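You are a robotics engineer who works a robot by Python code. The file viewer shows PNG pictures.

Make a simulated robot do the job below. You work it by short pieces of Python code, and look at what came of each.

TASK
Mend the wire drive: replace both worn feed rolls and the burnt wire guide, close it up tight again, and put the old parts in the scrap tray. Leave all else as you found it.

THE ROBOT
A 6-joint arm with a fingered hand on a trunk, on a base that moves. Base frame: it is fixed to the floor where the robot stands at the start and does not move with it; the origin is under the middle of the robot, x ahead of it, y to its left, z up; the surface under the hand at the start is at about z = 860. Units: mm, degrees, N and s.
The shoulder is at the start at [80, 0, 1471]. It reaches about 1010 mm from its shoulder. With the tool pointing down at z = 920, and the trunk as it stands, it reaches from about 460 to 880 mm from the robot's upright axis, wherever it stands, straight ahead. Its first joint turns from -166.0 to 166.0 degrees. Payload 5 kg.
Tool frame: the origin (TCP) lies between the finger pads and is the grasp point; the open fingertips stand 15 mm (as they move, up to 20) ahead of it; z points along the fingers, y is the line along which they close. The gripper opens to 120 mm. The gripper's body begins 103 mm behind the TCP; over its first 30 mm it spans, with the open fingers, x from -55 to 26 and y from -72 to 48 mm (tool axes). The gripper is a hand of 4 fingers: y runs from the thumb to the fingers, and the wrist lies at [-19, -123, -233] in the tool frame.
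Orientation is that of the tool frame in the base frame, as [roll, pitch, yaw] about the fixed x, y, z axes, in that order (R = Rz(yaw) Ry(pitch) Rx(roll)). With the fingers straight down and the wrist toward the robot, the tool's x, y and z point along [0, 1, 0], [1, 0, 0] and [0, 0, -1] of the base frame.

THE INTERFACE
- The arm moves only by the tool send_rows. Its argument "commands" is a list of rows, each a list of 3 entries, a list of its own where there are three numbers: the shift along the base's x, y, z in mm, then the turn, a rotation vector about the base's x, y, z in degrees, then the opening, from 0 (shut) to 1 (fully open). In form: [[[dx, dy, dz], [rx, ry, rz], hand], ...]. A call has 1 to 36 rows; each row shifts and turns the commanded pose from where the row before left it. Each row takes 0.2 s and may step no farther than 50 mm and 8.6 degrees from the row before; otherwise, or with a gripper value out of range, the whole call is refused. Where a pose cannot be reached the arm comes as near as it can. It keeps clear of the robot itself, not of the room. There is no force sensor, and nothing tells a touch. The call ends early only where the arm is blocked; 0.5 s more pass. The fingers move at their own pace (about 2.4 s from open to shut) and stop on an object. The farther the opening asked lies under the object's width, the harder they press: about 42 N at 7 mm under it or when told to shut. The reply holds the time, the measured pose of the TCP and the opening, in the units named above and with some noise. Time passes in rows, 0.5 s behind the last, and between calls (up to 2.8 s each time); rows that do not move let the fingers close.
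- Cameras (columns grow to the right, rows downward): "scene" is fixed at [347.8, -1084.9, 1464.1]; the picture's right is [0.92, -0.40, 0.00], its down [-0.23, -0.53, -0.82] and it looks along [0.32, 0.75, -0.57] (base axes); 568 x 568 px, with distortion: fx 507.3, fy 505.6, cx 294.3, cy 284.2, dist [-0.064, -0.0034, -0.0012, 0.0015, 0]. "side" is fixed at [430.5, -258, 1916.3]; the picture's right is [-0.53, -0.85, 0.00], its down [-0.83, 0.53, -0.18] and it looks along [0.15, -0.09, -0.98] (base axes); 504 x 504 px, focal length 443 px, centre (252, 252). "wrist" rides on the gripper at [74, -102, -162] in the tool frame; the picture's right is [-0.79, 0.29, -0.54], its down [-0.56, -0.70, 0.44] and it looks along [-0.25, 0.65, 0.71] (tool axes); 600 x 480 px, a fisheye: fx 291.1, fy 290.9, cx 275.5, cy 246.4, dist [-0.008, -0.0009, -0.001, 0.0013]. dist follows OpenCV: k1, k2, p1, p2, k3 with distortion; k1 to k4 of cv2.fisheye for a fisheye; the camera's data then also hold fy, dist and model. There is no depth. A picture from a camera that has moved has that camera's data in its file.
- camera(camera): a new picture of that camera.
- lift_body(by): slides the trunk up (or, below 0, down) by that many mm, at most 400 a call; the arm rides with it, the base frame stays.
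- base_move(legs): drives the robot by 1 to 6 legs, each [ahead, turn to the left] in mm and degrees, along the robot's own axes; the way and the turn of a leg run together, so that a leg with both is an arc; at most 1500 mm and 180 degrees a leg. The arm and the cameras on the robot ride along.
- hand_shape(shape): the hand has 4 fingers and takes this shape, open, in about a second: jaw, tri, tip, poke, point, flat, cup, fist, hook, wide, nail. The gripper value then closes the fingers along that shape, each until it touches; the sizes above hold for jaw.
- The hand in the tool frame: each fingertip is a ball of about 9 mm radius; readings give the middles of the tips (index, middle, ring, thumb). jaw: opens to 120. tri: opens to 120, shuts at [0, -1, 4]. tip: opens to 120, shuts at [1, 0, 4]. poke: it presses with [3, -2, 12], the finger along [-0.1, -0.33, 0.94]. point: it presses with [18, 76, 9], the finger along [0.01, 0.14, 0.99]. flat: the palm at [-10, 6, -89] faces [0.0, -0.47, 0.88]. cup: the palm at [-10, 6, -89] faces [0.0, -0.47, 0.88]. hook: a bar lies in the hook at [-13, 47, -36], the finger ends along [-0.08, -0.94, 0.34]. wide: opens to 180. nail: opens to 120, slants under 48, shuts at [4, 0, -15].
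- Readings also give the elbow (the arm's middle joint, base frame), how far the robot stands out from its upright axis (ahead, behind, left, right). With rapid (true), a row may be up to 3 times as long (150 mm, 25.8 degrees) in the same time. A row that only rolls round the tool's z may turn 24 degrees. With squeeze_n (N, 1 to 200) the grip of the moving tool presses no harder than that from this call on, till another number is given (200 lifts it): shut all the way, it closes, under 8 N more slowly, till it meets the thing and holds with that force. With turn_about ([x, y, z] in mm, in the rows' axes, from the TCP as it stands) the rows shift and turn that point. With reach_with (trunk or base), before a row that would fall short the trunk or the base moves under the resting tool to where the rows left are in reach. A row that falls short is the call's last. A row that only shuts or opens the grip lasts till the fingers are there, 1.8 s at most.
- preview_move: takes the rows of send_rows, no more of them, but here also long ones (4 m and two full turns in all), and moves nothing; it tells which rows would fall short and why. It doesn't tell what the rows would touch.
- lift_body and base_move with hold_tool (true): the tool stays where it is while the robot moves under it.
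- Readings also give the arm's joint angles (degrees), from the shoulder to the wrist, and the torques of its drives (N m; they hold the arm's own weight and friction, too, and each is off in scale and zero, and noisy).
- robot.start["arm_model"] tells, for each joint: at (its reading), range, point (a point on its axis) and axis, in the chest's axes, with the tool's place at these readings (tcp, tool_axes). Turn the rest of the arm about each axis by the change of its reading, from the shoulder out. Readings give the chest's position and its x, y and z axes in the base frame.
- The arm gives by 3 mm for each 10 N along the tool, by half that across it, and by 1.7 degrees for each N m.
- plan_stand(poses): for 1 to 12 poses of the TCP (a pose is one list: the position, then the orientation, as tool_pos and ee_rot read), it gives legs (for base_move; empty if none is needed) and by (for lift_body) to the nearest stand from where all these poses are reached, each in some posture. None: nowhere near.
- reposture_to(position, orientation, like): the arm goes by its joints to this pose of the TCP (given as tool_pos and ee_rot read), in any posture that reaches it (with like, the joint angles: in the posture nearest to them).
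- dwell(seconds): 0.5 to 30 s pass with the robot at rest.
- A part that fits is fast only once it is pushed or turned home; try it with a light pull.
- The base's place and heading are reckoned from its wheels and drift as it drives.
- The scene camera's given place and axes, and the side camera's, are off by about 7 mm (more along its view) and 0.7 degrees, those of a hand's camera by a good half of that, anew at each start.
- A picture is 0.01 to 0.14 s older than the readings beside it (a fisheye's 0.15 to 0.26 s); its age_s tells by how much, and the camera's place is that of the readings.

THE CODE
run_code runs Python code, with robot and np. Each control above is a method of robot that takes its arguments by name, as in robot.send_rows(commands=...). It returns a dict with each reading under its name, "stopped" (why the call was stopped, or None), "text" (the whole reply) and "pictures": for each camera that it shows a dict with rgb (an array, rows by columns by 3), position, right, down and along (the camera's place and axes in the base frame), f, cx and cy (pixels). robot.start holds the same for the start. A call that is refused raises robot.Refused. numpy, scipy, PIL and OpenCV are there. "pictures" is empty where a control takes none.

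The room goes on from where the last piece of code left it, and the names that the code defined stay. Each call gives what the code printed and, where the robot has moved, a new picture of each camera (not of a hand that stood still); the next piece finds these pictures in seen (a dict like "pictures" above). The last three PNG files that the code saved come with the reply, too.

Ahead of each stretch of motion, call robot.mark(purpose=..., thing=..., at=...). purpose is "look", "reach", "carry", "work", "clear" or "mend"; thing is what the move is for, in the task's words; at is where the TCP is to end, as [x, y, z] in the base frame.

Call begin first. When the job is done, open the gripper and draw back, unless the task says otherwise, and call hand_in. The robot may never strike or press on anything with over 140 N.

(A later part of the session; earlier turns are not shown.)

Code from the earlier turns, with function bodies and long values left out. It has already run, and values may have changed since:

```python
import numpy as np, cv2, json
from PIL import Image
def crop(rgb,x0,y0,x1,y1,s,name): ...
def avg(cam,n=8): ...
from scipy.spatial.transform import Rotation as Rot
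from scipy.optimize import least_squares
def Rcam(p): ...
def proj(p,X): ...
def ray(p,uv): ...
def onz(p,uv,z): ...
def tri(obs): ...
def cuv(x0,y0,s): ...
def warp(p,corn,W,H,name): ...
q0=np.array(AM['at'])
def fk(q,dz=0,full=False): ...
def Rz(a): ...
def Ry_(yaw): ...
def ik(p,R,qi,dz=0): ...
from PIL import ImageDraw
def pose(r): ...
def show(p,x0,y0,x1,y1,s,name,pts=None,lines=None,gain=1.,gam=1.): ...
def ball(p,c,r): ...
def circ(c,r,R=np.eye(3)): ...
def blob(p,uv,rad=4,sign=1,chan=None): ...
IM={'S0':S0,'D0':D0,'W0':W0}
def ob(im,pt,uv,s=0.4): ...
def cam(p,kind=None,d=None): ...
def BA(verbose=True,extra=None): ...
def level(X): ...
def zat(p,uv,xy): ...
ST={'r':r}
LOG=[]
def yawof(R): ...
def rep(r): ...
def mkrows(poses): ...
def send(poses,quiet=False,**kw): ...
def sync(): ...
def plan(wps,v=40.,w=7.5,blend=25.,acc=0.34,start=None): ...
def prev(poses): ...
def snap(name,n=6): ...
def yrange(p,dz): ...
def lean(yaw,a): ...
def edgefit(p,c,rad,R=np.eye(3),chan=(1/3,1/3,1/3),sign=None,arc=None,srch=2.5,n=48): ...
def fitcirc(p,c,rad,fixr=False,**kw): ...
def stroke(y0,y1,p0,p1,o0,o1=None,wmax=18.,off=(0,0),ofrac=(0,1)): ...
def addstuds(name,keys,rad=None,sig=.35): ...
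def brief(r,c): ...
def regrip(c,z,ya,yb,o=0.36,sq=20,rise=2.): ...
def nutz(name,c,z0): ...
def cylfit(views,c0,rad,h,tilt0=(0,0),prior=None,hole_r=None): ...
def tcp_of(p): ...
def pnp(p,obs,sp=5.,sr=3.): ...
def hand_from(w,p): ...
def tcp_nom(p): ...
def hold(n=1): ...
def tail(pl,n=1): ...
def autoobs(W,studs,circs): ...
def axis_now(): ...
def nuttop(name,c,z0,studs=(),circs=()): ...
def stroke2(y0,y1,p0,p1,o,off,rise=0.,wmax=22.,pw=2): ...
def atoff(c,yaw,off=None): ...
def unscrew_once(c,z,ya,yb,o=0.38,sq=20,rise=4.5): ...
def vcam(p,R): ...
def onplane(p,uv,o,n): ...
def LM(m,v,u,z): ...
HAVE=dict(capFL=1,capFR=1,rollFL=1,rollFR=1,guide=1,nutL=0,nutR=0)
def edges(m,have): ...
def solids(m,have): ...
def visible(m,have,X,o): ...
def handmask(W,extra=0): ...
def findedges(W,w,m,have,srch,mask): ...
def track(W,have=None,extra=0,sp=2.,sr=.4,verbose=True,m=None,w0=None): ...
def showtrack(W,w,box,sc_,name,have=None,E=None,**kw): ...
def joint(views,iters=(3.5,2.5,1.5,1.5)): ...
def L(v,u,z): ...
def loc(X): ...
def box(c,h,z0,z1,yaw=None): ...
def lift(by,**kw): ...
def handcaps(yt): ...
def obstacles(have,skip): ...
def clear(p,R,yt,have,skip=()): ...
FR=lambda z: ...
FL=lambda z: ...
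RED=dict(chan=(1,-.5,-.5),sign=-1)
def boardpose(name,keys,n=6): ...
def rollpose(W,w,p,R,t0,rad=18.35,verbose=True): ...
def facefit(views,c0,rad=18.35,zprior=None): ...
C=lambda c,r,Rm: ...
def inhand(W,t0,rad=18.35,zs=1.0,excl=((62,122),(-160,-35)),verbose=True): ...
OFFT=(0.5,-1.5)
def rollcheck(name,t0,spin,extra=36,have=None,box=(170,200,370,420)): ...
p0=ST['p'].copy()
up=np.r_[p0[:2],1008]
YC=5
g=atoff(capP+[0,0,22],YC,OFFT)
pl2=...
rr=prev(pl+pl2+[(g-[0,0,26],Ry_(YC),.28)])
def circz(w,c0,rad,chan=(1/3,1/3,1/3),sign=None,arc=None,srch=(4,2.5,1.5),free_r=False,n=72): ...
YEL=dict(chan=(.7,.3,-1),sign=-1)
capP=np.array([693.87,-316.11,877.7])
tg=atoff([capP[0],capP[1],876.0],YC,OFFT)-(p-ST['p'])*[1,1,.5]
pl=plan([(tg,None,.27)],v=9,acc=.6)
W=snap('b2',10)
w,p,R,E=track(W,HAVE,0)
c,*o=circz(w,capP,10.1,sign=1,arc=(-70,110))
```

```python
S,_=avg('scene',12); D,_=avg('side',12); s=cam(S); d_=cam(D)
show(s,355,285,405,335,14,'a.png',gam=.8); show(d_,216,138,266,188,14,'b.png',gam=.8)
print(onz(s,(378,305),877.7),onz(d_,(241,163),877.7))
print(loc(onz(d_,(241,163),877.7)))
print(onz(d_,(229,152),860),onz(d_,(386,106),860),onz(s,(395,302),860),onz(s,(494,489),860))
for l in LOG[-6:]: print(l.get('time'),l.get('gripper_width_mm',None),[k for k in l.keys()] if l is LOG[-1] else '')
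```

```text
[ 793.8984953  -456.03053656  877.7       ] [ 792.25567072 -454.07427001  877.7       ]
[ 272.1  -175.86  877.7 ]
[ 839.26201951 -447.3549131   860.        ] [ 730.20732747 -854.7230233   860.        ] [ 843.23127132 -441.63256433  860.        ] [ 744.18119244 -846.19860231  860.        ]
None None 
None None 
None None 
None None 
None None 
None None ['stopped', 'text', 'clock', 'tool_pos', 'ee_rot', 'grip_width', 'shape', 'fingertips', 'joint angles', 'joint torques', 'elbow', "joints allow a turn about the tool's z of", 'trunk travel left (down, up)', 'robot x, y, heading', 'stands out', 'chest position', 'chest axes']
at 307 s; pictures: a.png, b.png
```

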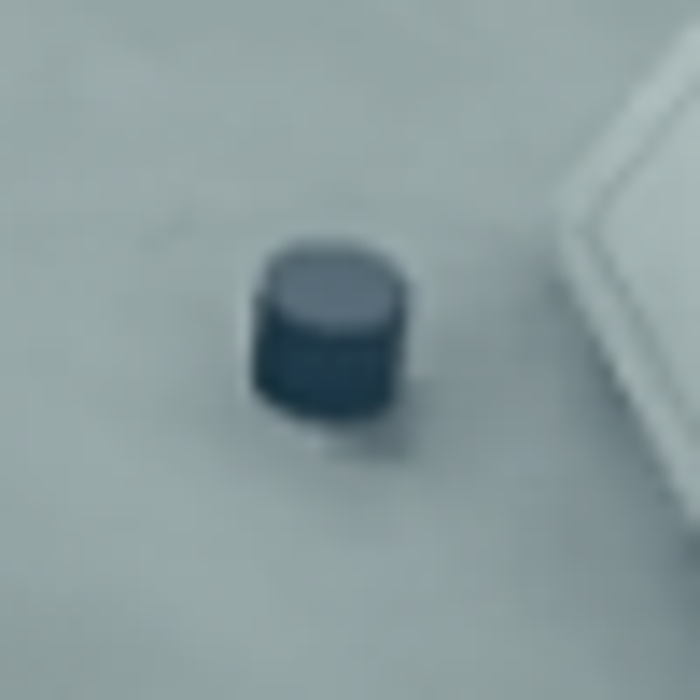

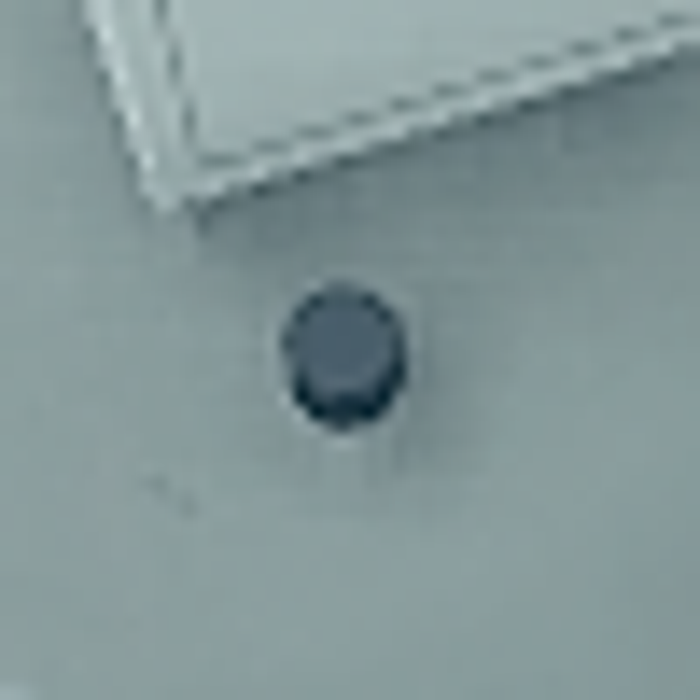

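```python
print(q0)
capP=np.array([793.3,-455.5,877.5])
# card corners
for a,b in [((395,302),(229,152)),((494,173),(197,33)),((494,489),(386,106))]:
    X,e=tri([(s,np.array(a,float)),(d_,np.array(b,float))]); print(X.round(1),loc(X),e)
for dz in (60,0,-60,-100,-140,-180,-240):
    o=[]
    for yw in (-45,-30,-15,0):
        q,e=ik(atoff([capP[0],capP[1],877],yw,OFFT),Ry_(yw),q0.copy(),dz); o.append((yw,round(e,1),q[[3,5]].round(0).tolist()))
    print(dz,o,'FR',yrange(FR(957),dz),'FL',yrange(FL(944),dz))
```

```text
[  2.06  26.59   0.   100.28   1.24 -89.89  -1.64]
[ 838.3 -446.8  864.8] [ 314.66 -156.81  864.76] [array([-0.4,  0.2]), array([-0.1, -0.3])]
[ 984.4 -477.7 1123.6] [ 463.73 -148.45 1123.6 ] [array([ 0.3, -0.2]), array([0. , 0.3])]
[ 731.1 -850.4  872.2] [ 316.72 -574.36  872.18] [array([-3.4,  1. ]), array([-0.2, -1.8])]
60 [(-45, np.float64(75.2), [12.0, -20.0]), (-30, np.float64(76.8), [12.0, -18.0]), (-15, np.float64(83.0), [12.0, -20.0]), (0, np.float64(93.2), [12.0, -25.0])] FR [-130, 95] FL [-125, 105]
0 [(-45, np.float64(48.1), [12.0, -26.0]), (-30, np.float64(49.8), [12.0, -24.0]), (-15, np.float64(56.9), [12.0, -26.0]), (0, np.float64(68.3), [12.0, -31.0])] FR [-115, 65] FL [-110, 75]
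-60 [(-45, np.float64(26.0), [12.0, -33.0]), (-30, np.float64(27.9), [12.0, -31.0]), (-15, np.float64(35.6), [12.0, -33.0]), (0, np.float64(48.0), [12.0, -38.0])] FR [-100, 50] FL [-95, 60]
-100 [(-45, np.float64(14.1), [12.0, -38.0]), (-30, np.float64(16.0), [12.0, -36.0]), (-15, np.float64(24.1), [12.0, -38.0]), (0, np.float64(36.8), [12.0, -42.0])] FR [-90, 40] FL [-85, 50]
-140 [(-45, np.float64(4.3), [12.0, -43.0]), (-30, np.float64(6.3), [12.0, -41.0]), (-15, np.float64(14.6), [12.0, -43.0]), (0, np.float64(27.6), [12.0, -47.0])] FR [-75, 25] FL [-70, 35]
-180 [(-45, np.float64(0.0), [25.0, -54.0]), (-30, np.float64(0.0), [20.0, -50.0]), (-15, np.float64(6.9), [12.0, -47.0]), (0, np.float64(20.1), [12.0, -51.0])] FR [-55, 10] FL [-55, 20]
-240 [(-45, np.float64(0.0), [37.0, -64.0]), (-30, np.float64(0.0), [34.0, -62.0]), (-15, np.float64(0.0), [20.0, -58.0]), (0, np.float64(11.9), [12.0, -57.0])] FR [None, None] FL [None, None]
at 307 s; pictures: none, as the robot has not moved
```

```python
YC=-30; H_=270
g=atoff(capP+[0,0,22],YC,OFFT)+[-1,-1.5,0]
pl=plan([(ST['p']+[8,-12,70],0,.15),(g+[0,0,H_],YC,.28)],v=42,blend=40)
rr=prev(pl); print(len(pl))
if 'short' not in rr['text']:
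    robot.mark(purpose='mend',thing='right roll cap',at=(g-[0,0,23]).round(1).tolist())
    r=send(pl); lift(-H_)
    W=snap('b3',8); w=cam(W); p,R=hand_from(w,W); print(p)
    c,*o=circz(w,capP,10.1,sign=1,arc=(-145,35),srch=(6,3,1.5)); print(c,o,(c-p)@R,W['tips'])
    show(w,170,200,370,420,4.5,'a.png',lines=[C(c,10,np.eye(3))],gam=.7)
```

```text
every row is in reach
fingertips at the last pose, as now bent (base frame): [[803.0, -459.0, 1164.0], [783.0, -462.0, 1226.0], [770.0, -480.0, 1236.0], [784.0, -451.0, 1166.0]]
12
t 309.7 pos [ 792.3 -455.4 1168.7] yaw -30.2 err [-1.   2.8 -0.8] [-0.  -0.2 -0.2] w 33.6 stop None trunk 30.0
   tips [[1.2, 24.5, 4.5], [-11.3, -4.1, -55.7], [-33.0, -7.9, -66.3], [-0.5, -26.4, 3.2]] q [34.6, 63.4, 0.0, 36.0, 3.1, -62.3, -5.0] tq [-0.29, 35.82, -1.52, 11.27, 0.24, 1.28, -0.12]
t 313.9 pos [ 791.8 -455.7  899.7] yaw -30.0 err [-1.5  2.5  0.2] [-0.3 -0.3  0. ] w 33.6 stop None trunk 300.0
   tips [[1.2, 24.5, 4.5], [-11.3, -4.1, -55.7], [-33.0, -7.9, -66.3], [-0.5, -26.4, 3.2]] q [34.6, 63.2, 0.0, 36.2, 3.1, -62.2, -5.0] tq [0.0, 35.96, -1.39, 10.6, 0.28, 1.51, -0.07]
[ 793.32079224 -454.92370686  897.8828545 ]
[ 793.57790096 -450.08991529  877.5       ] [np.float64(10.100707935499537), np.float64(0.06825282863150317), 72] [ 4.26425183 -2.34548579 20.37663506] [[  1.2  24.5   4.5]
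 [-11.3  -4.1 -55.7]
 [-33.   -7.9 -66.3]
 [ -0.5 -26.4   3.2]]
at 314 s; pictures: scene, wrist, side, a.png
```

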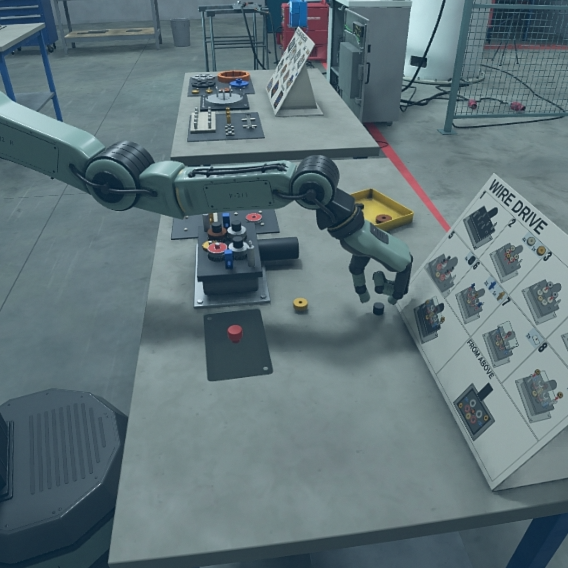

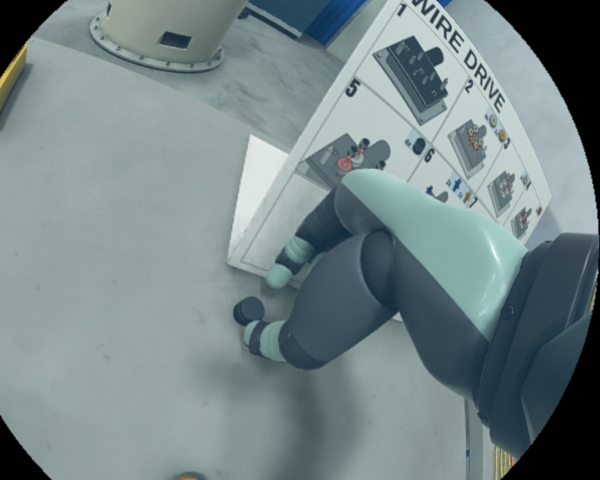

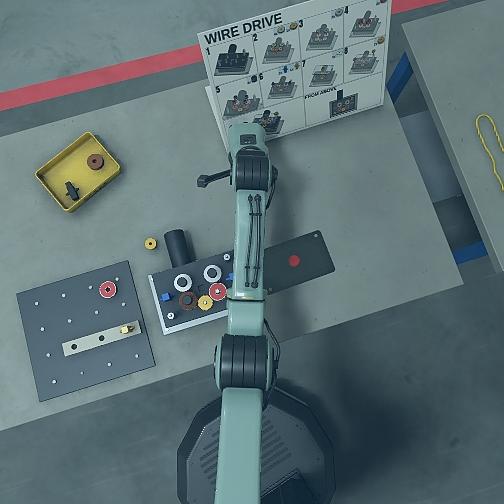

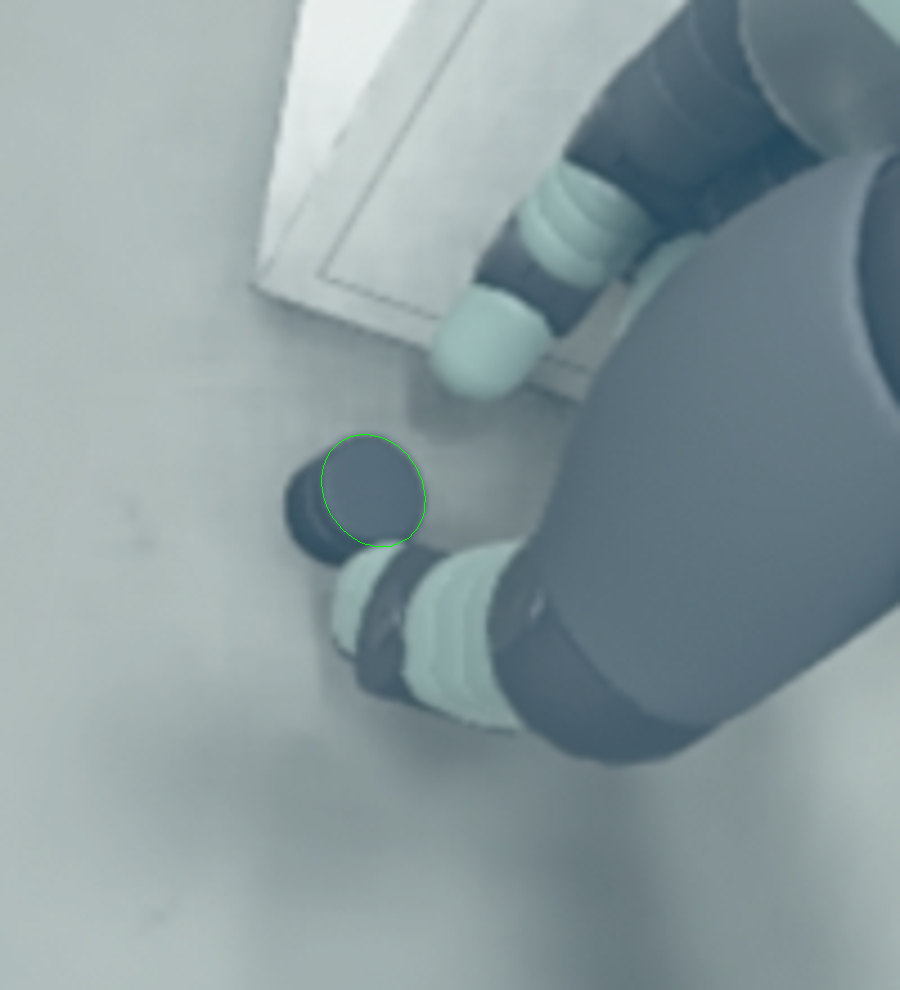

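```python
print(list(IM.keys()))
for k,v in IM.items():
    if isinstance(v,dict) and 'tips' in v: print(k,np.round(v['tp'],0),v['tips'][0],v['tips'][3])
```

```text
['S0', 'D0', 'W0', 'W1', 'D1', 'W2', 'W3', 'W4', 'W5', 'W6', 'Wx', 'W7', 'W8', 'W9', 'W10', 'W11', 'W12', 'W13', 'W14', 'W15', 'W16', 'D2', 'S2', 'W17', 'W18', 'W19', 'W20', 'W21', 'W22', 'W23', 'W24', 'W25', 'W26', 'W27', 'W28', 'W29', 'W30', 'W31', 'W32', 'W33', 'W34', 'W35', 'W36', 'W37', 'W38', 'a2d', 'a2e', 'a2f', 'a2g', 'a2h', 'a2i', 'a3', 'a4', 'a5', 'a6', 'a7', 'a8', 'a9', 'a10', 'b1', 'b2', 'b3']
W1 [ 556. -127. 1028.] [10.9 61.5  6.4] [ -0.4 -37.2   3.7]
W2 [ 555. -133.  985.] [12.1 11.9  6.5] [ -0.1 -27.4   4.1]
W3 [ 551. -129.  985.] [17.3  5.9  3.9] [ -9.5 -16.8   0.6]
W4 [ 554. -124.  986.] [10.8 11.2  5.1] [  0.  -22.5   3.7]
W5 [ 552. -126.  987.] [11.  10.6  5. ] [ -0.1 -24.2   3. ]
W6 [ 554. -124.  985.] [11.9 10.9  5.3] [  1.6 -25.6   2.9]
Wx [ 599. -290.  994.] [11.9  9.8  4.8] [ -1.9 -25.9   3.1]
W7 [ 729. -162.  903.] [11.8  8.   5.1] [ -0.5 -28.7   3.9]
W8 [ 729. -161.  876.] [11.2 31.6  5.3] [ -0.4 -32.8   2.3]
W9 [ 592. -304.  984.] [10.5 31.3  5.6] [ -0.3 -32.1   3. ]
W10 [ 598. -302.  985.] [11.  30.2  4.7] [ -0.3 -31.5   4.1]
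W11 [ 596. -296.  985.] [11.8 15.1  3. ] [  1.6 -19.3   2.7]
W12 [ 660. -383.  875.] [10.9 35.6  5. ] [  0.2 -33.3   3.9]
W13 [ 580. -216.  989.] [10.9 33.5  5.4] [  0.4 -33.6   3.5]
W14 [ 580. -216.  989.] [11.5 11.   4.4] [ -0.3 -26.7   2.5]
W15 [ 582. -215. 1016.] [11.5 11.   4.4] [ -0.3 -26.7   2.5]
W16 [ 523. -435.  886.] [11.  33.6  4. ] [  0.3 -36.4   2.1]
W17 [ 574. -212. 1015.] [ 1.4 62.9  5.8] [ -0.7 -69.2   1.5]
W18 [ 576. -215.  953.] [ 1.3 22.9  4.9] [  0.2 -26.    3.7]
W19 [ 575. -214.  953.] [ 1.9 12.7  4.4] [ -0.1 -13.5   3. ]
W20 [ 576. -214.  962.] [ 1.9 12.7  4.4] [ -0.1 -13.5   3. ]
W21 [ 965.  -66. 1098.] [ 1.5 13.2  3.5] [ -0.1 -12.9   2.5]
W22 [966. -67. 907.] [ 0.1 26.7  3.8] [  0.4 -28.8   3.8]
W23 [ 547. -238.  957.] [ 0.1 24.7  5.2] [ -0.9 -25.9   4.2]
W24 [ 547. -238.  957.] [ 3.1 16.2  3.1] [  0.4 -19.4   2.2]
W25 [ 546. -240.  964.] [ 1.5 14.9  4.2] [  2.2 -16.8   3. ]
W26 [ 693. -320.  875.] [ 3.5 16.5  4.6] [  1.6 -15.2   3.1]
W27 [ 693. -319.  874.] [ 2.  19.5  2.1] [  0.9 -14.7   1. ]
W28 [ 547. -241.  942.] [-0.5 32.2  4.2] [  0.2 -33.2   3.4]
W29 [ 547. -241.  942.] [ 1.2 24.8  4.9] [ -0.5 -26.    2.9]
W30 [ 547. -240.  970.] [ 1.2 24.8  4.9] [ -0.5 -26.    2.9]
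W31 [ 982. -148.  889.] [ 1.2 24.8  4.9] [  0.6 -25.5   2.9]
W32 [709.  99. 880.] [ 0.2 36.5  5.2] [ -0.5 -37.3   3.9]
W33 [708. 102. 881.] [ 0.6 34.1  5.1] [  1.  -34.2   4.1]
W34 [709. 101. 880.] [ 0.9 25.2  3.1] [ -0.3 -26.    2.4]
W35 [709. 101. 897.] [ 0.9 25.2  3.1] [ -0.3 -26.    2.4]
W36 [ 547. -240.  971.] [3.8 4.6 4.6] [-0.5 -6.9  2.8]
W37 [653. -26. 906.] [  1.8  32.7 -12.6] [  1.5 -35.3 -14.7]
W38 [651. -26. 862.] [  2.2  33.7 -13.6] [  3.1 -34.1 -16.7]
a2d [649. -28. 862.] [  1.8  32.9 -13.4] [  1.6 -34.7 -15.2]
a2e [649. -28. 862.] [  1.8  32.9 -13.4] [  1.6 -34.7 -15.2]
a2f [647. -28. 861.] [  4.8  27.1 -16.3] [  2.6 -28.2 -17.5]
a2g [646. -26. 891.] [  3.2  25.3 -14.9] [  2.6 -28.2 -17.5]
a2h [646. -26. 891.] [  3.2  25.3 -14.9] [  2.6 -28.2 -17.5]
a2i [646. -26. 891.] [  3.2  25.3 -14.9] [  1.3 -28.  -15.9]
a3 [611.  74. 870.] [  3.2  25.3 -14.9] [  2.9 -28.3 -15.8]
a4 [614.  74. 887.] [ 0.4 34.1  4.6] [  0.1 -35.9   2.8]
a5 [614.  74. 887.] [ 1.4 24.8  3.7] [  0.3 -28.1   2.8]
a6 [ 549. -238.  975.] [ 1.4 24.8  3.7] [  0.3 -28.1   2.8]
a7 [ 547. -240.  961.] [ 1.4 24.8  3.7] [  0.3 -28.1   2.8]
a8 [ 547. -239.  955.] [ 1.4 24.8  3.7] [  1.  -27.1   3.2]
a9 [ 547. -239.  941.] [ 1.4 24.8  3.7] [ -0.1 -26.8   2.8]
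a10 [ 547. -239.  940.] [ 1.4 24.8  3.7] [ -0.1 -26.8   2.8]
b1 [ 694. -314.  898.] [-0.3 25.6  4.8] [ -0.9 -26.7   4. ]
b2 [ 694. -315.  876.] [4.9 4.5 1.4] [-3.2 -6.5 -0.9]
b3 [ 792. -456.  900.] [ 1.2 24.5  4.5] [ -0.5 -26.4   3.2]
at 314 s; pictures: none, as the robot has not moved
```

```python
ims=[]
for k,z0 in (('W23',-3),('W24',-3),('W25',-3),('W26',-3),('W27',-3)):
    W=IM[k]; w=cam(W); p,R=hand_from(w,W)
    ims.append(show(w,235,255,315,355,5,None,pts=np.array([p+R@W['tips'][0],p+R@W['tips'][3]]),lines=[C(p+R@np.array([.5,-1.,z0]),10.1,R)],gam=.55))
o=Image.new('RGB',(400*3,1000))
for i,im in enumerate(ims): o.paste(im,(400*(i%3),500*(i//3)))
o.save('a.png')
```

```text
at 314 s; pictures: a.png
```

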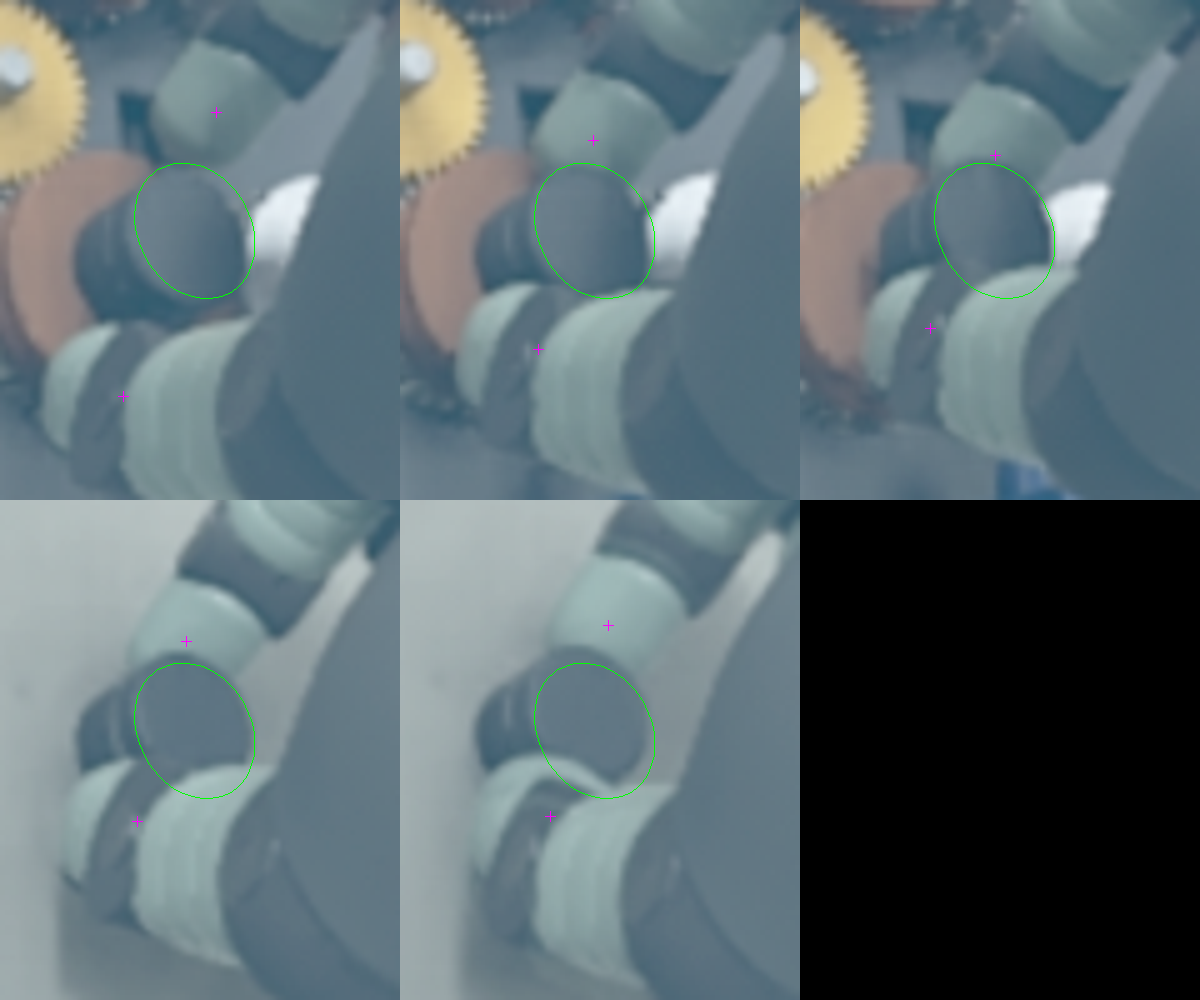

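```python
W=IM['b3']; w=cam(W); p,R=hand_from(w,W)
ct=(c-p)@R
tg=ST['p']+R@np.array([ct[0]-1.3,ct[1]+1.0,0]); tg[2]=879.3
r=send(tail(plan([(tg,None,.25)],v=9,acc=.6),2))
W=snap('b4',10); w=cam(W); p,R=hand_from(w,W); print(p)
for dz in (-1.5,0,1.5):
    c2,*o=circz(w,[c[0],c[1],877.5+dz],10.1,sign=1,arc=(-145,35),srch=(4,3,1.5),free_r=True); print(c2.round(2),np.round(o,2),((c2-p)@R).round(2))
print(W['tips'])
show(w,220,240,340,380,7,'a.png',pts=np.array([p+R@W['tips'][0],p+R@W['tips'][3]]),lines=[C(p+R@np.array([1.3,-1.,0]),10.1,R)],gam=.6)
```

```text
t 315.3 pos [ 793.7 -451.5  877.2] yaw -30.0 err [ 0.   3.4 -2.1] [-0.3 -0.3  0. ] w 29.7 stop None trunk 300.0
   tips [[1.2, 24.5, 4.5], [-10.5, -5.1, -55.3], [-32.9, -9.0, -64.6], [0.0, -24.5, 2.5]] q [34.3, 62.7, 0.0, 33.6, 3.0, -59.1, -5.0] tq [0.09, 35.71, -1.85, 11.7, 0.27, 1.35, -0.1]
[ 794.4189644  -453.31394381  877.31686982]
[ 794.89 -453.19  876.  ] [10.29  0.24 70.  ] [0.34 0.33 1.32]
[ 794.39 -452.14  877.5 ] [10.2   0.24 71.  ] [ 1.   -0.61 -0.19]
[ 793.85 -451.05  879.  ] [10.11  0.24 71.  ] [ 1.68 -1.61 -1.69]
[[  1.2  24.5   4.5]
 [-10.5  -5.1 -55.3]
 [-32.9  -9.  -64.6]
 [  0.  -24.5   2.5]]
at 315 s; pictures: scene, wrist, side, a.png
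```

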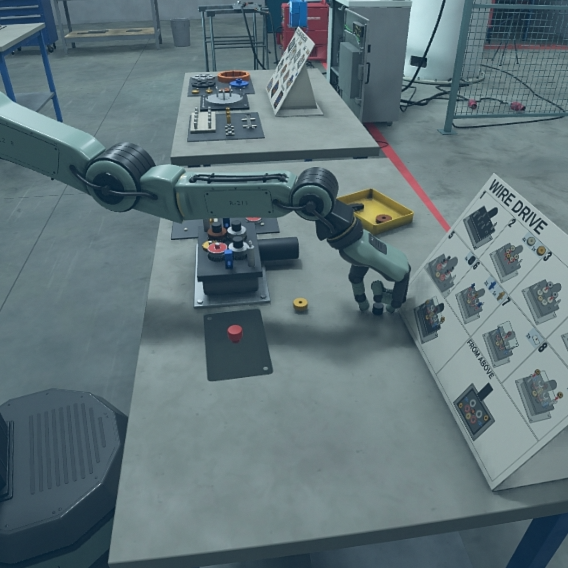

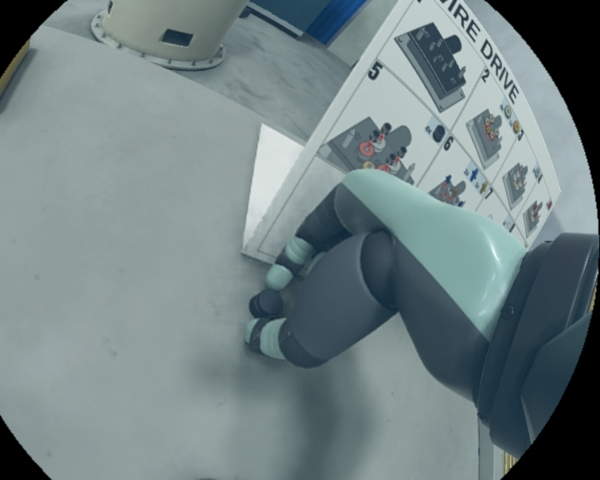

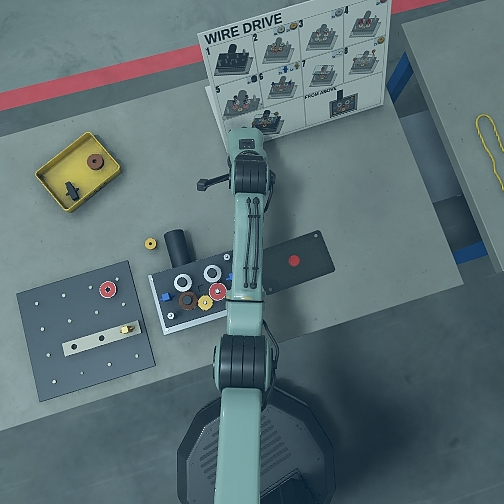

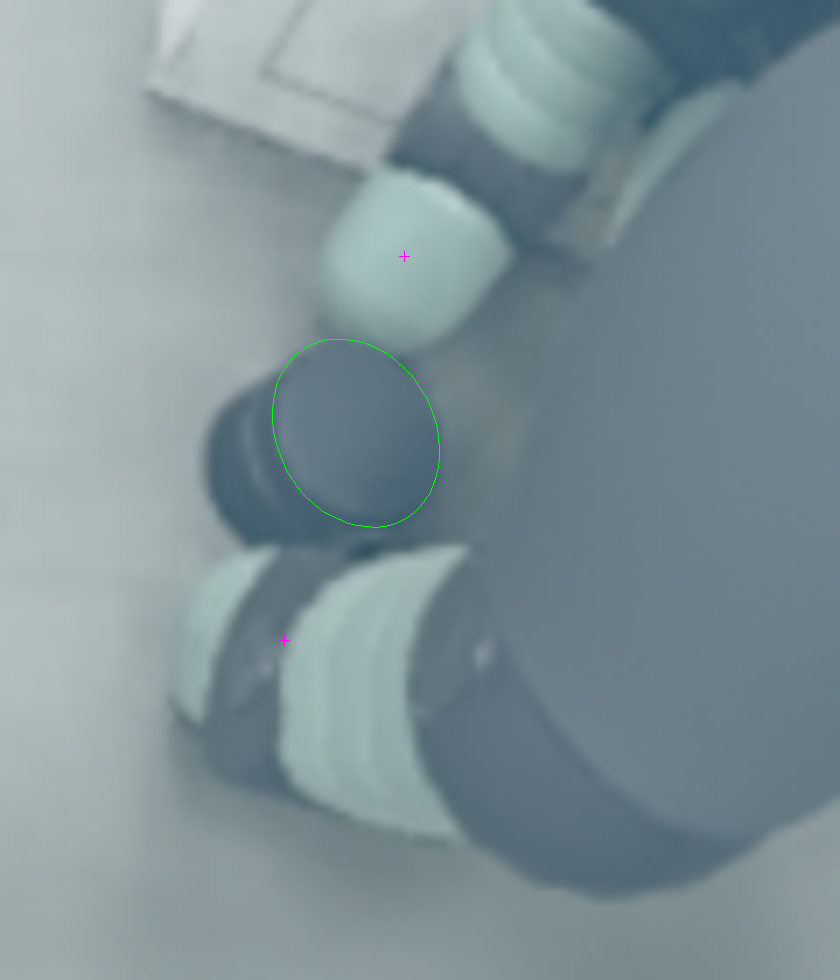

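```python
r=send([(ST['p'],ST['R'],0.)]*3,squeeze_n=6)
W=snap('b5',10); w=cam(W); p,R=hand_from(w,W); print(p)
show(w,220,240,340,380,7,'a.png',pts=np.array([p+R@W['tips'][0],p+R@W['tips'][3]]),lines=[C(p+R@np.array([1.3,-1.,0]),10.1,R)],gam=.6)
```

```text
t 316.8 pos [ 793.6 -451.5  876.9] yaw -30.0 err [-0.1  3.4 -2.4] [-0.3 -0.3  0. ] w 17.4 stop None trunk 300.0
   tips [[1.8, 16.9, 5.3], [-11.1, -4.6, -62.5], [-33.6, -8.4, -71.8], [-0.2, -19.3, 3.3]] q [34.3, 62.7, 0.0, 33.6, 3.0, -59.1, -5.0] tq [-0.36, 36.17, -1.09, 11.25, 0.28, 1.43, 0.0]
[ 794.28038182 -453.30086427  877.09505185]
at 317 s; pictures: scene, wrist, side, a.png
```

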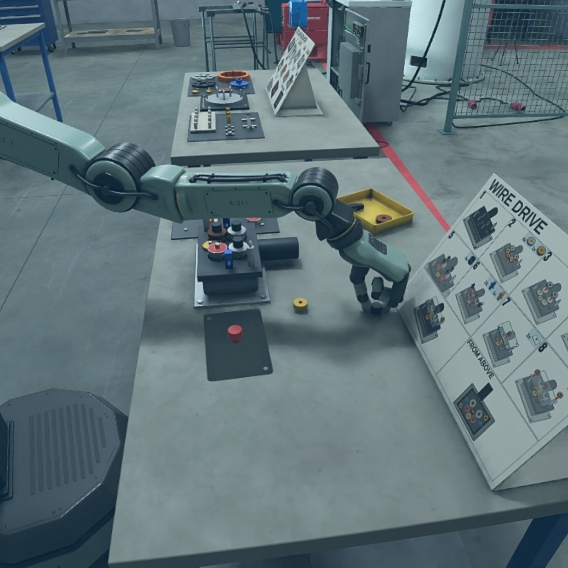

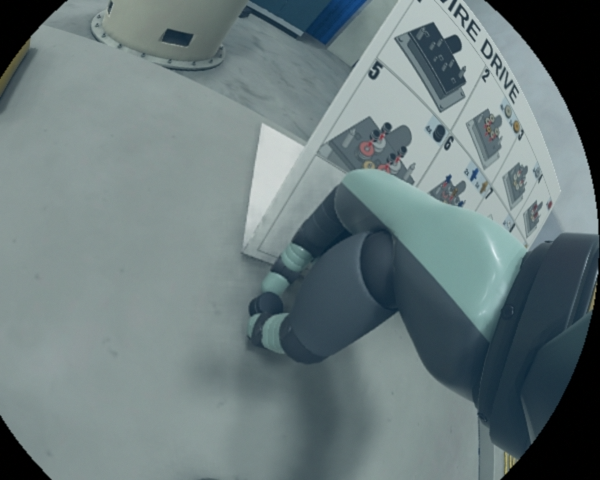

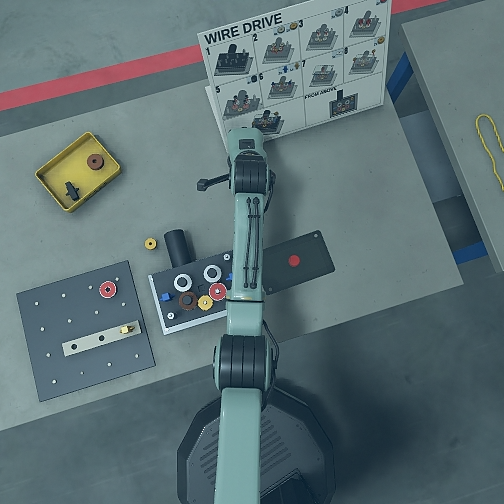

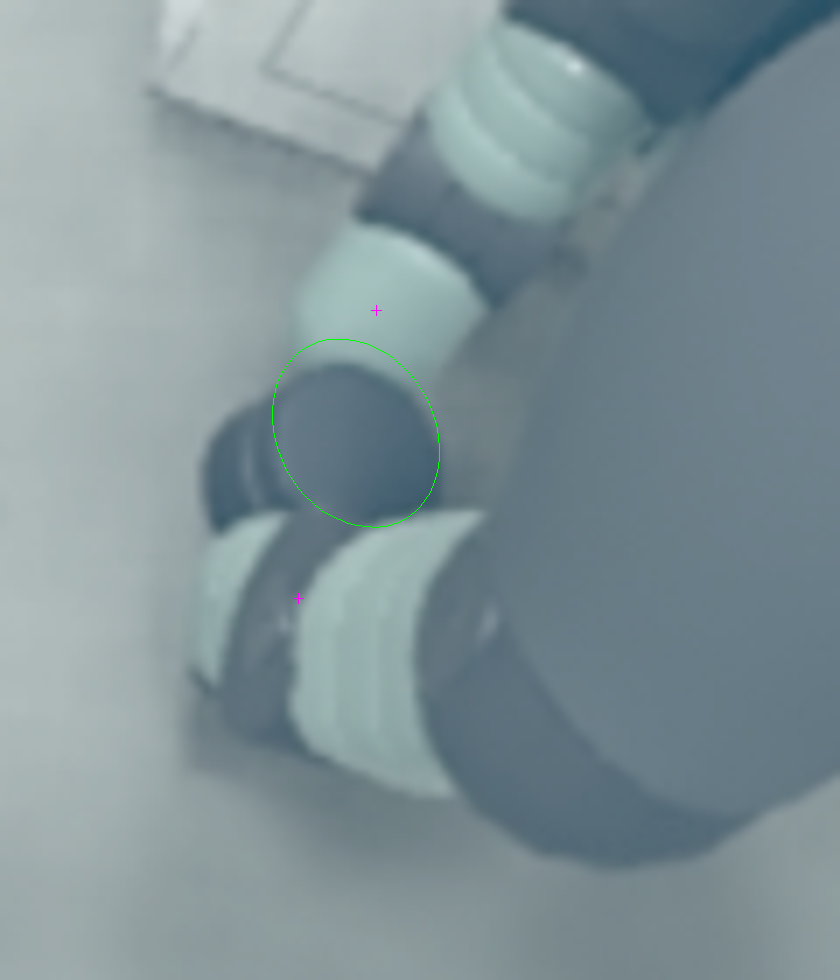

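```python
robot.mark(purpose='carry',thing='right roll cap',at=FR(959).round(1).tolist())
r=send(tail(plan([(ST['p']+[-3,2,14],None,0.)],v=7,acc=.6),2),squeeze_n=7)
W=snap('b6',10); w=cam(W); p,R=hand_from(w,W); print(p)
show(w,220,240,340,380,7,'a.png',pts=np.array([p+R@W['tips'][0],p+R@W['tips'][3]]),lines=[C(p+R@np.array([1.3,-1.,0]),10.1,R)],gam=.6)
```

```text
t 318.2 pos [ 789.  -451.4  893.2] yaw -30.0 err [-1.7  1.5 -0.1] [-0.2 -0.2  0. ] w 17.8 stop None trunk 300.0
   tips [[1.6, 15.1, 4.6], [-11.6, -3.0, -69.4], [-32.4, -6.0, -77.3], [-0.2, -19.3, 3.3]] q [34.4, 61.6, 0.0, 38.6, 2.9, -63.0, -4.8] tq [-0.07, 37.08, -1.69, 10.4, 0.31, 1.5, -0.07]
[ 792.59995167 -451.21425663  892.94079062]
at 318 s; pictures: scene, wrist, side, a.png
```

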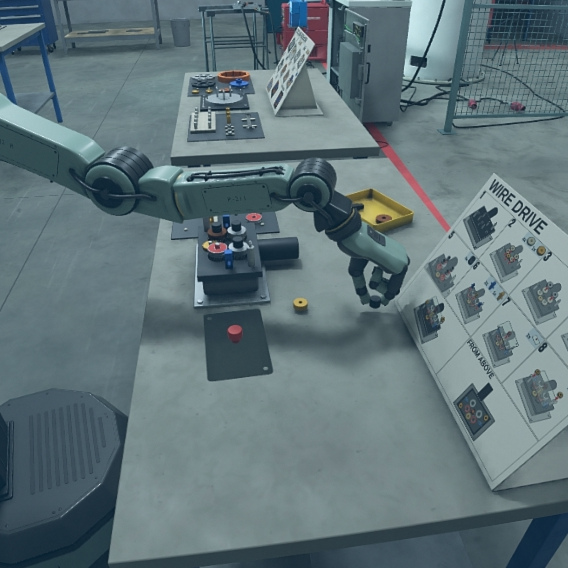

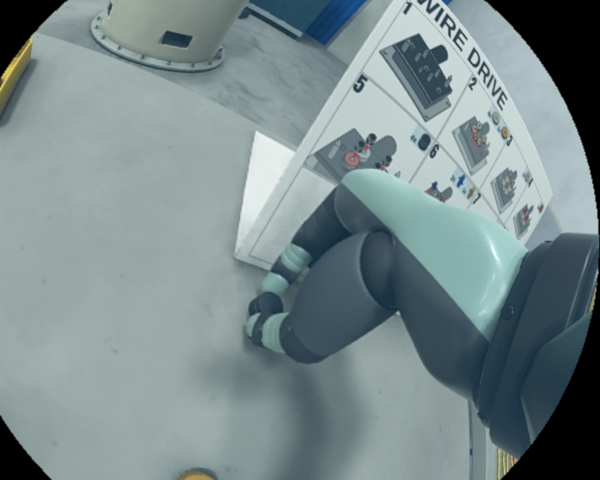

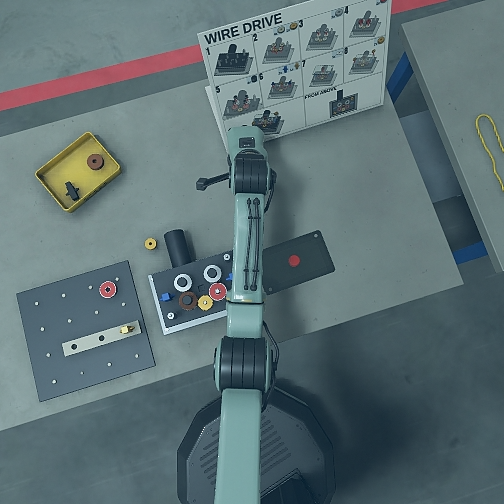

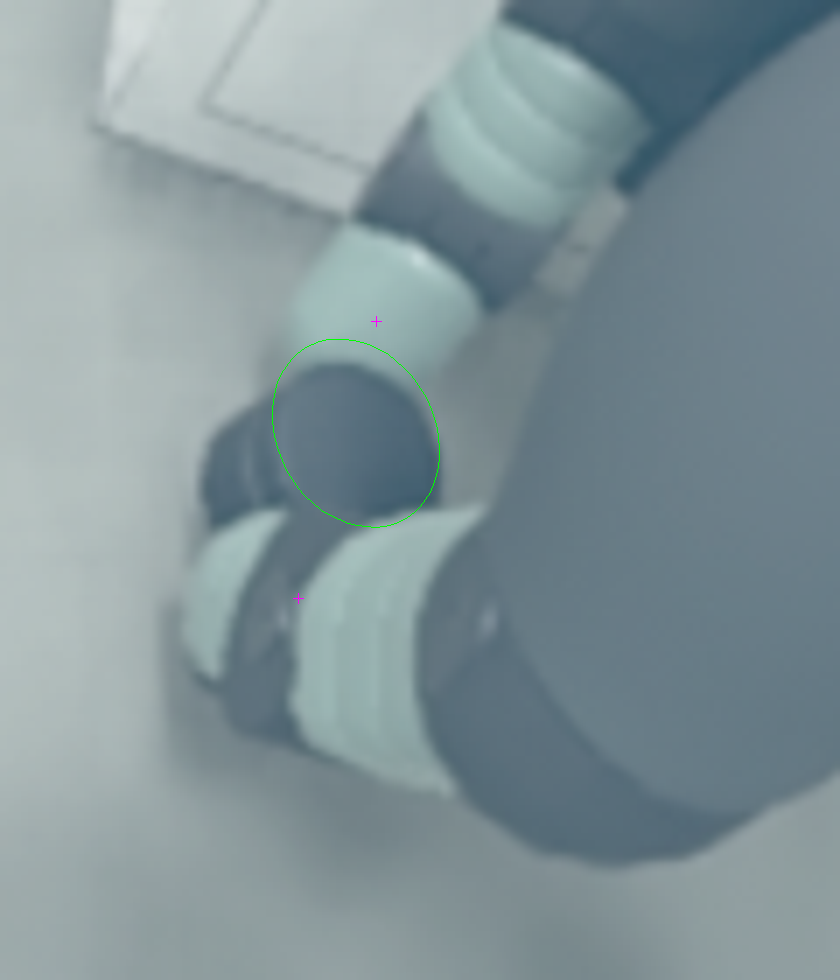

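```python
lift(270)
xc=np.array([.6,-2.3,0.5])
g=atoff(FR(982),47,xc[:2])-[.9,1.7,0]
pl=plan([(np.r_[g[:2]+[4,-3],1030],47,0.),(g,47,0.,16)],v=36,w=7,blend=30)
rr=prev(pl); print(len(pl))
if 'short' not in rr['text']:
    r=send(tail(pl,2))
    W=snap('b7',12); w,p,R,E=track(W,HAVE,22)
    show(w,200,230,340,390,6,'a.png',lines=[C(p+R@xc,10.1,R),C(FR(952.7),4,np.eye(3))],gam=.6)
```

```text
t 321.8 pos [ 789.2 -451.2 1162.3] yaw -30.0 err [-1.5  1.7 -1. ] [-0.3 -0.3  0. ] w 17.5 stop None trunk 30.0
   tips [[1.6, 15.1, 4.6], [-11.6, -3.0, -69.4], [-32.4, -6.0, -77.3], [-0.2, -19.3, 3.3]] q [34.4, 61.7, 0.0, 39.2, 2.9, -63.7, -4.8] tq [-0.09, 36.49, -1.4, 11.03, 0.2, 1.34, -0.08]
every row is in reach
fingertips at the last pose, as now bent (base frame): [[556.0, -226.0, 977.0], [553.0, -248.0, 1051.0], [567.0, -265.0, 1061.0], [533.0, -253.0, 979.0]]
17
t 325.6 pos [ 546.  -240.1  982.1] yaw 46.9 err [-2.1  1.   0.1] [ 0.  -0.  -0.1] w 17.3 stop None trunk 30.0
   tips [[1.8, 15.6, 3.9], [-11.6, -3.0, -69.4], [-33.5, -4.6, -78.1], [1.7, -19.3, 2.8]] q [40.8, 21.6, 0.0, 83.3, 37.7, -100.5, -79.1] tq [-0.46, 23.24, -1.44, 9.51, 1.45, 0.27, -0.08]
   track n 144 med 0.19 tcp [ 548.07 -240.08  981.76] yaw 46.97 nom [ 547.1 -240.   981.8]
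at 326 s; pictures: scene, wrist, side, a.png
```

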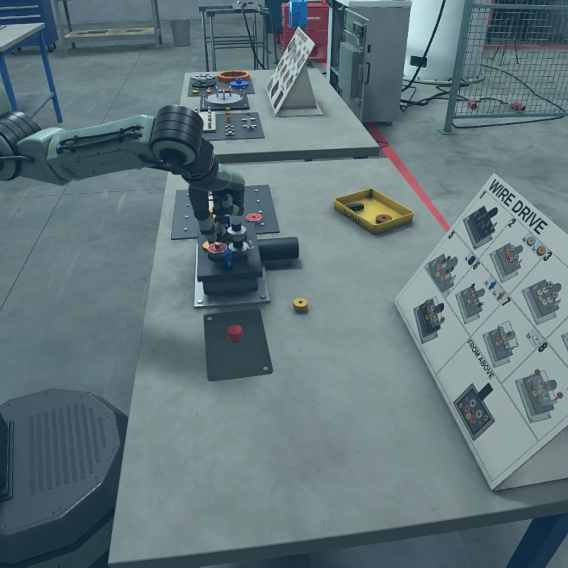

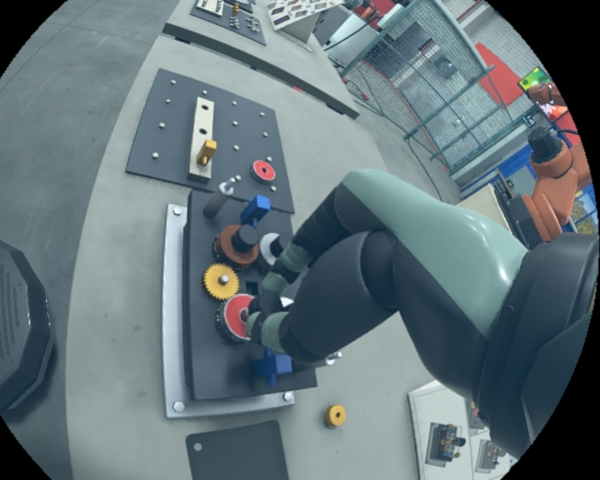

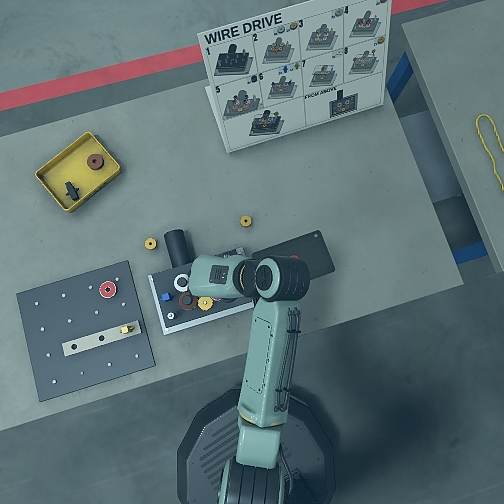

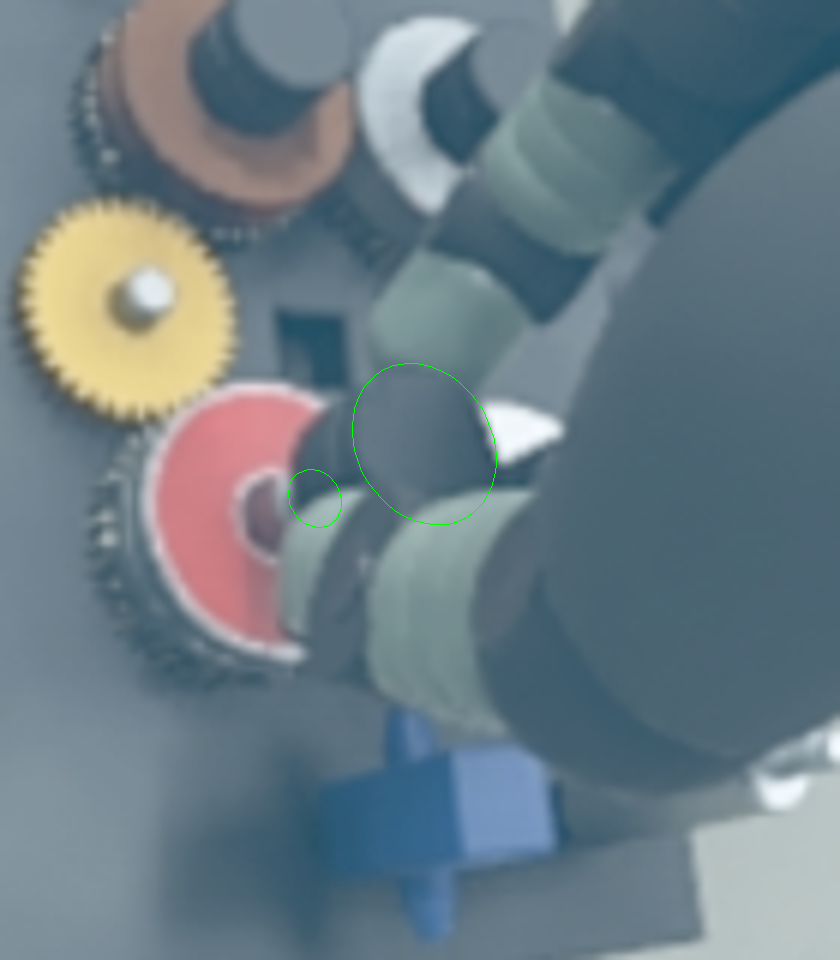

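```python
def capfit(W,x0,ymid=None,sy=.6,st=2.5,rad=10.1,h=18,topa=(-170,-178),pic=None,verbose=True,arcs=((0,(95,215)),(1,(-25,40)))):
    w=cam(W); p,R=hand_from(w,W); x=np.r_[x0[:3],0,0]
    ymid=(W['tips'][0][1]+W['tips'][3][1])/2 if ymid is None else ymid
    Rb=lambda x:R@Rot.from_rotvec(np.radians([x[3],x[4],0])).as_matrix()
    cen=lambda x,k:p+R@x[:3]+Rb(x)[:,2]*h*k
    for srch in(3,2,1.5):
        ES=[]
        for k,a in arcs:
            e,wg=edgefit(w,cen(x,k),rad,R=Rb(x),sign=1,arc=a,srch=srch,n=40); ES.append((k,e[wg>8]))
        def f(x):
            r=[]
            for k,e in ES:
                if len(e): r+=list((np.linalg.norm(np.array([onplane(w,uv,cen(x,k),Rb(x)[:,2]) for uv in e])-cen(x,k),axis=1)-rad)/.35)
            return np.r_[r,(x[1]-ymid)/sy,x[3]/st,x[4]/st]
        s_=least_squares(f,x,loss='soft_l1'); x=s_.x
    if verbose: print('   cap top',x.round(2),'bottom',((cen(x,1)-p)@R).round(2),[len(e) for k,e in ES],'med',np.median(np.abs(s_.fun[:-3])*.35).round(2),'ymid',round(ymid,2))
    if pic:
        im=show(w,235,275,300,340,14,None,lines=[C(cen(x,0),rad,Rb(x)),C(cen(x,1),rad,Rb(x))],gam=.55); d=ImageDraw.Draw(im)
        for k,e in ES:
            for u,v in e: u=(u-235+.5)*14; v=(v-275+.5)*14; d.ellipse([u-2,v-2,u+2,v+2],fill=(255,0,255))
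        im.save(pic)
    return x,(cen(x,1)-p)@R
capfit(IM['b5'],xc); capfit(IM['b6'],xc,pic='a.png'); capfit(IM['b7'],xc,pic='b.png'); capfit(IM['W26'],[2,0,-3]); capfit(IM['W24'],[1,-1,-3],pic='c.png')
W=IM['W24']; w,p,R,E=track(W,dict(HAVE,capFR=0),22); print('true cap in tool at W24',(FR(959.85)-p)@R)
```

```text
cap top [-1.58 -1.06  4.32 -7.42 -1.95] bottom [-2.19  1.26 22.16] [33, 40] med 0.08 ymid -1.2
   cap top [-0.96 -1.91  3.3  -7.3  -3.02] bottom [-1.9   0.37 21.13] [32, 40] med 0.06 ymid -2.1
   cap top [ 0.11 -1.71  3.19 -8.15 -5.49] bottom [-1.61  0.84 20.92] [22, 40] med 0.13 ymid -1.85
   cap top [ 0.35  0.8  -0.7  -6.05 -0.49] bottom [ 0.2  2.7 17.2] [32, 40] med 0.07 ymid 0.65
   cap top [ 0.19 -1.3  -1.07 -4.95 -1.82] bottom [-0.38  0.25 16.86] [34, 40] med 0.08 ymid -1.6
   track n 128 med 0.21 tcp [ 548.39 -239.87  957.29] yaw 47.82 nom [ 548.4 -238.8  957.3]
true cap in tool at W24 [ 0.47286258 -1.46995609 -2.56578822]
at 326 s; pictures: a.png, b.png, c.png
```

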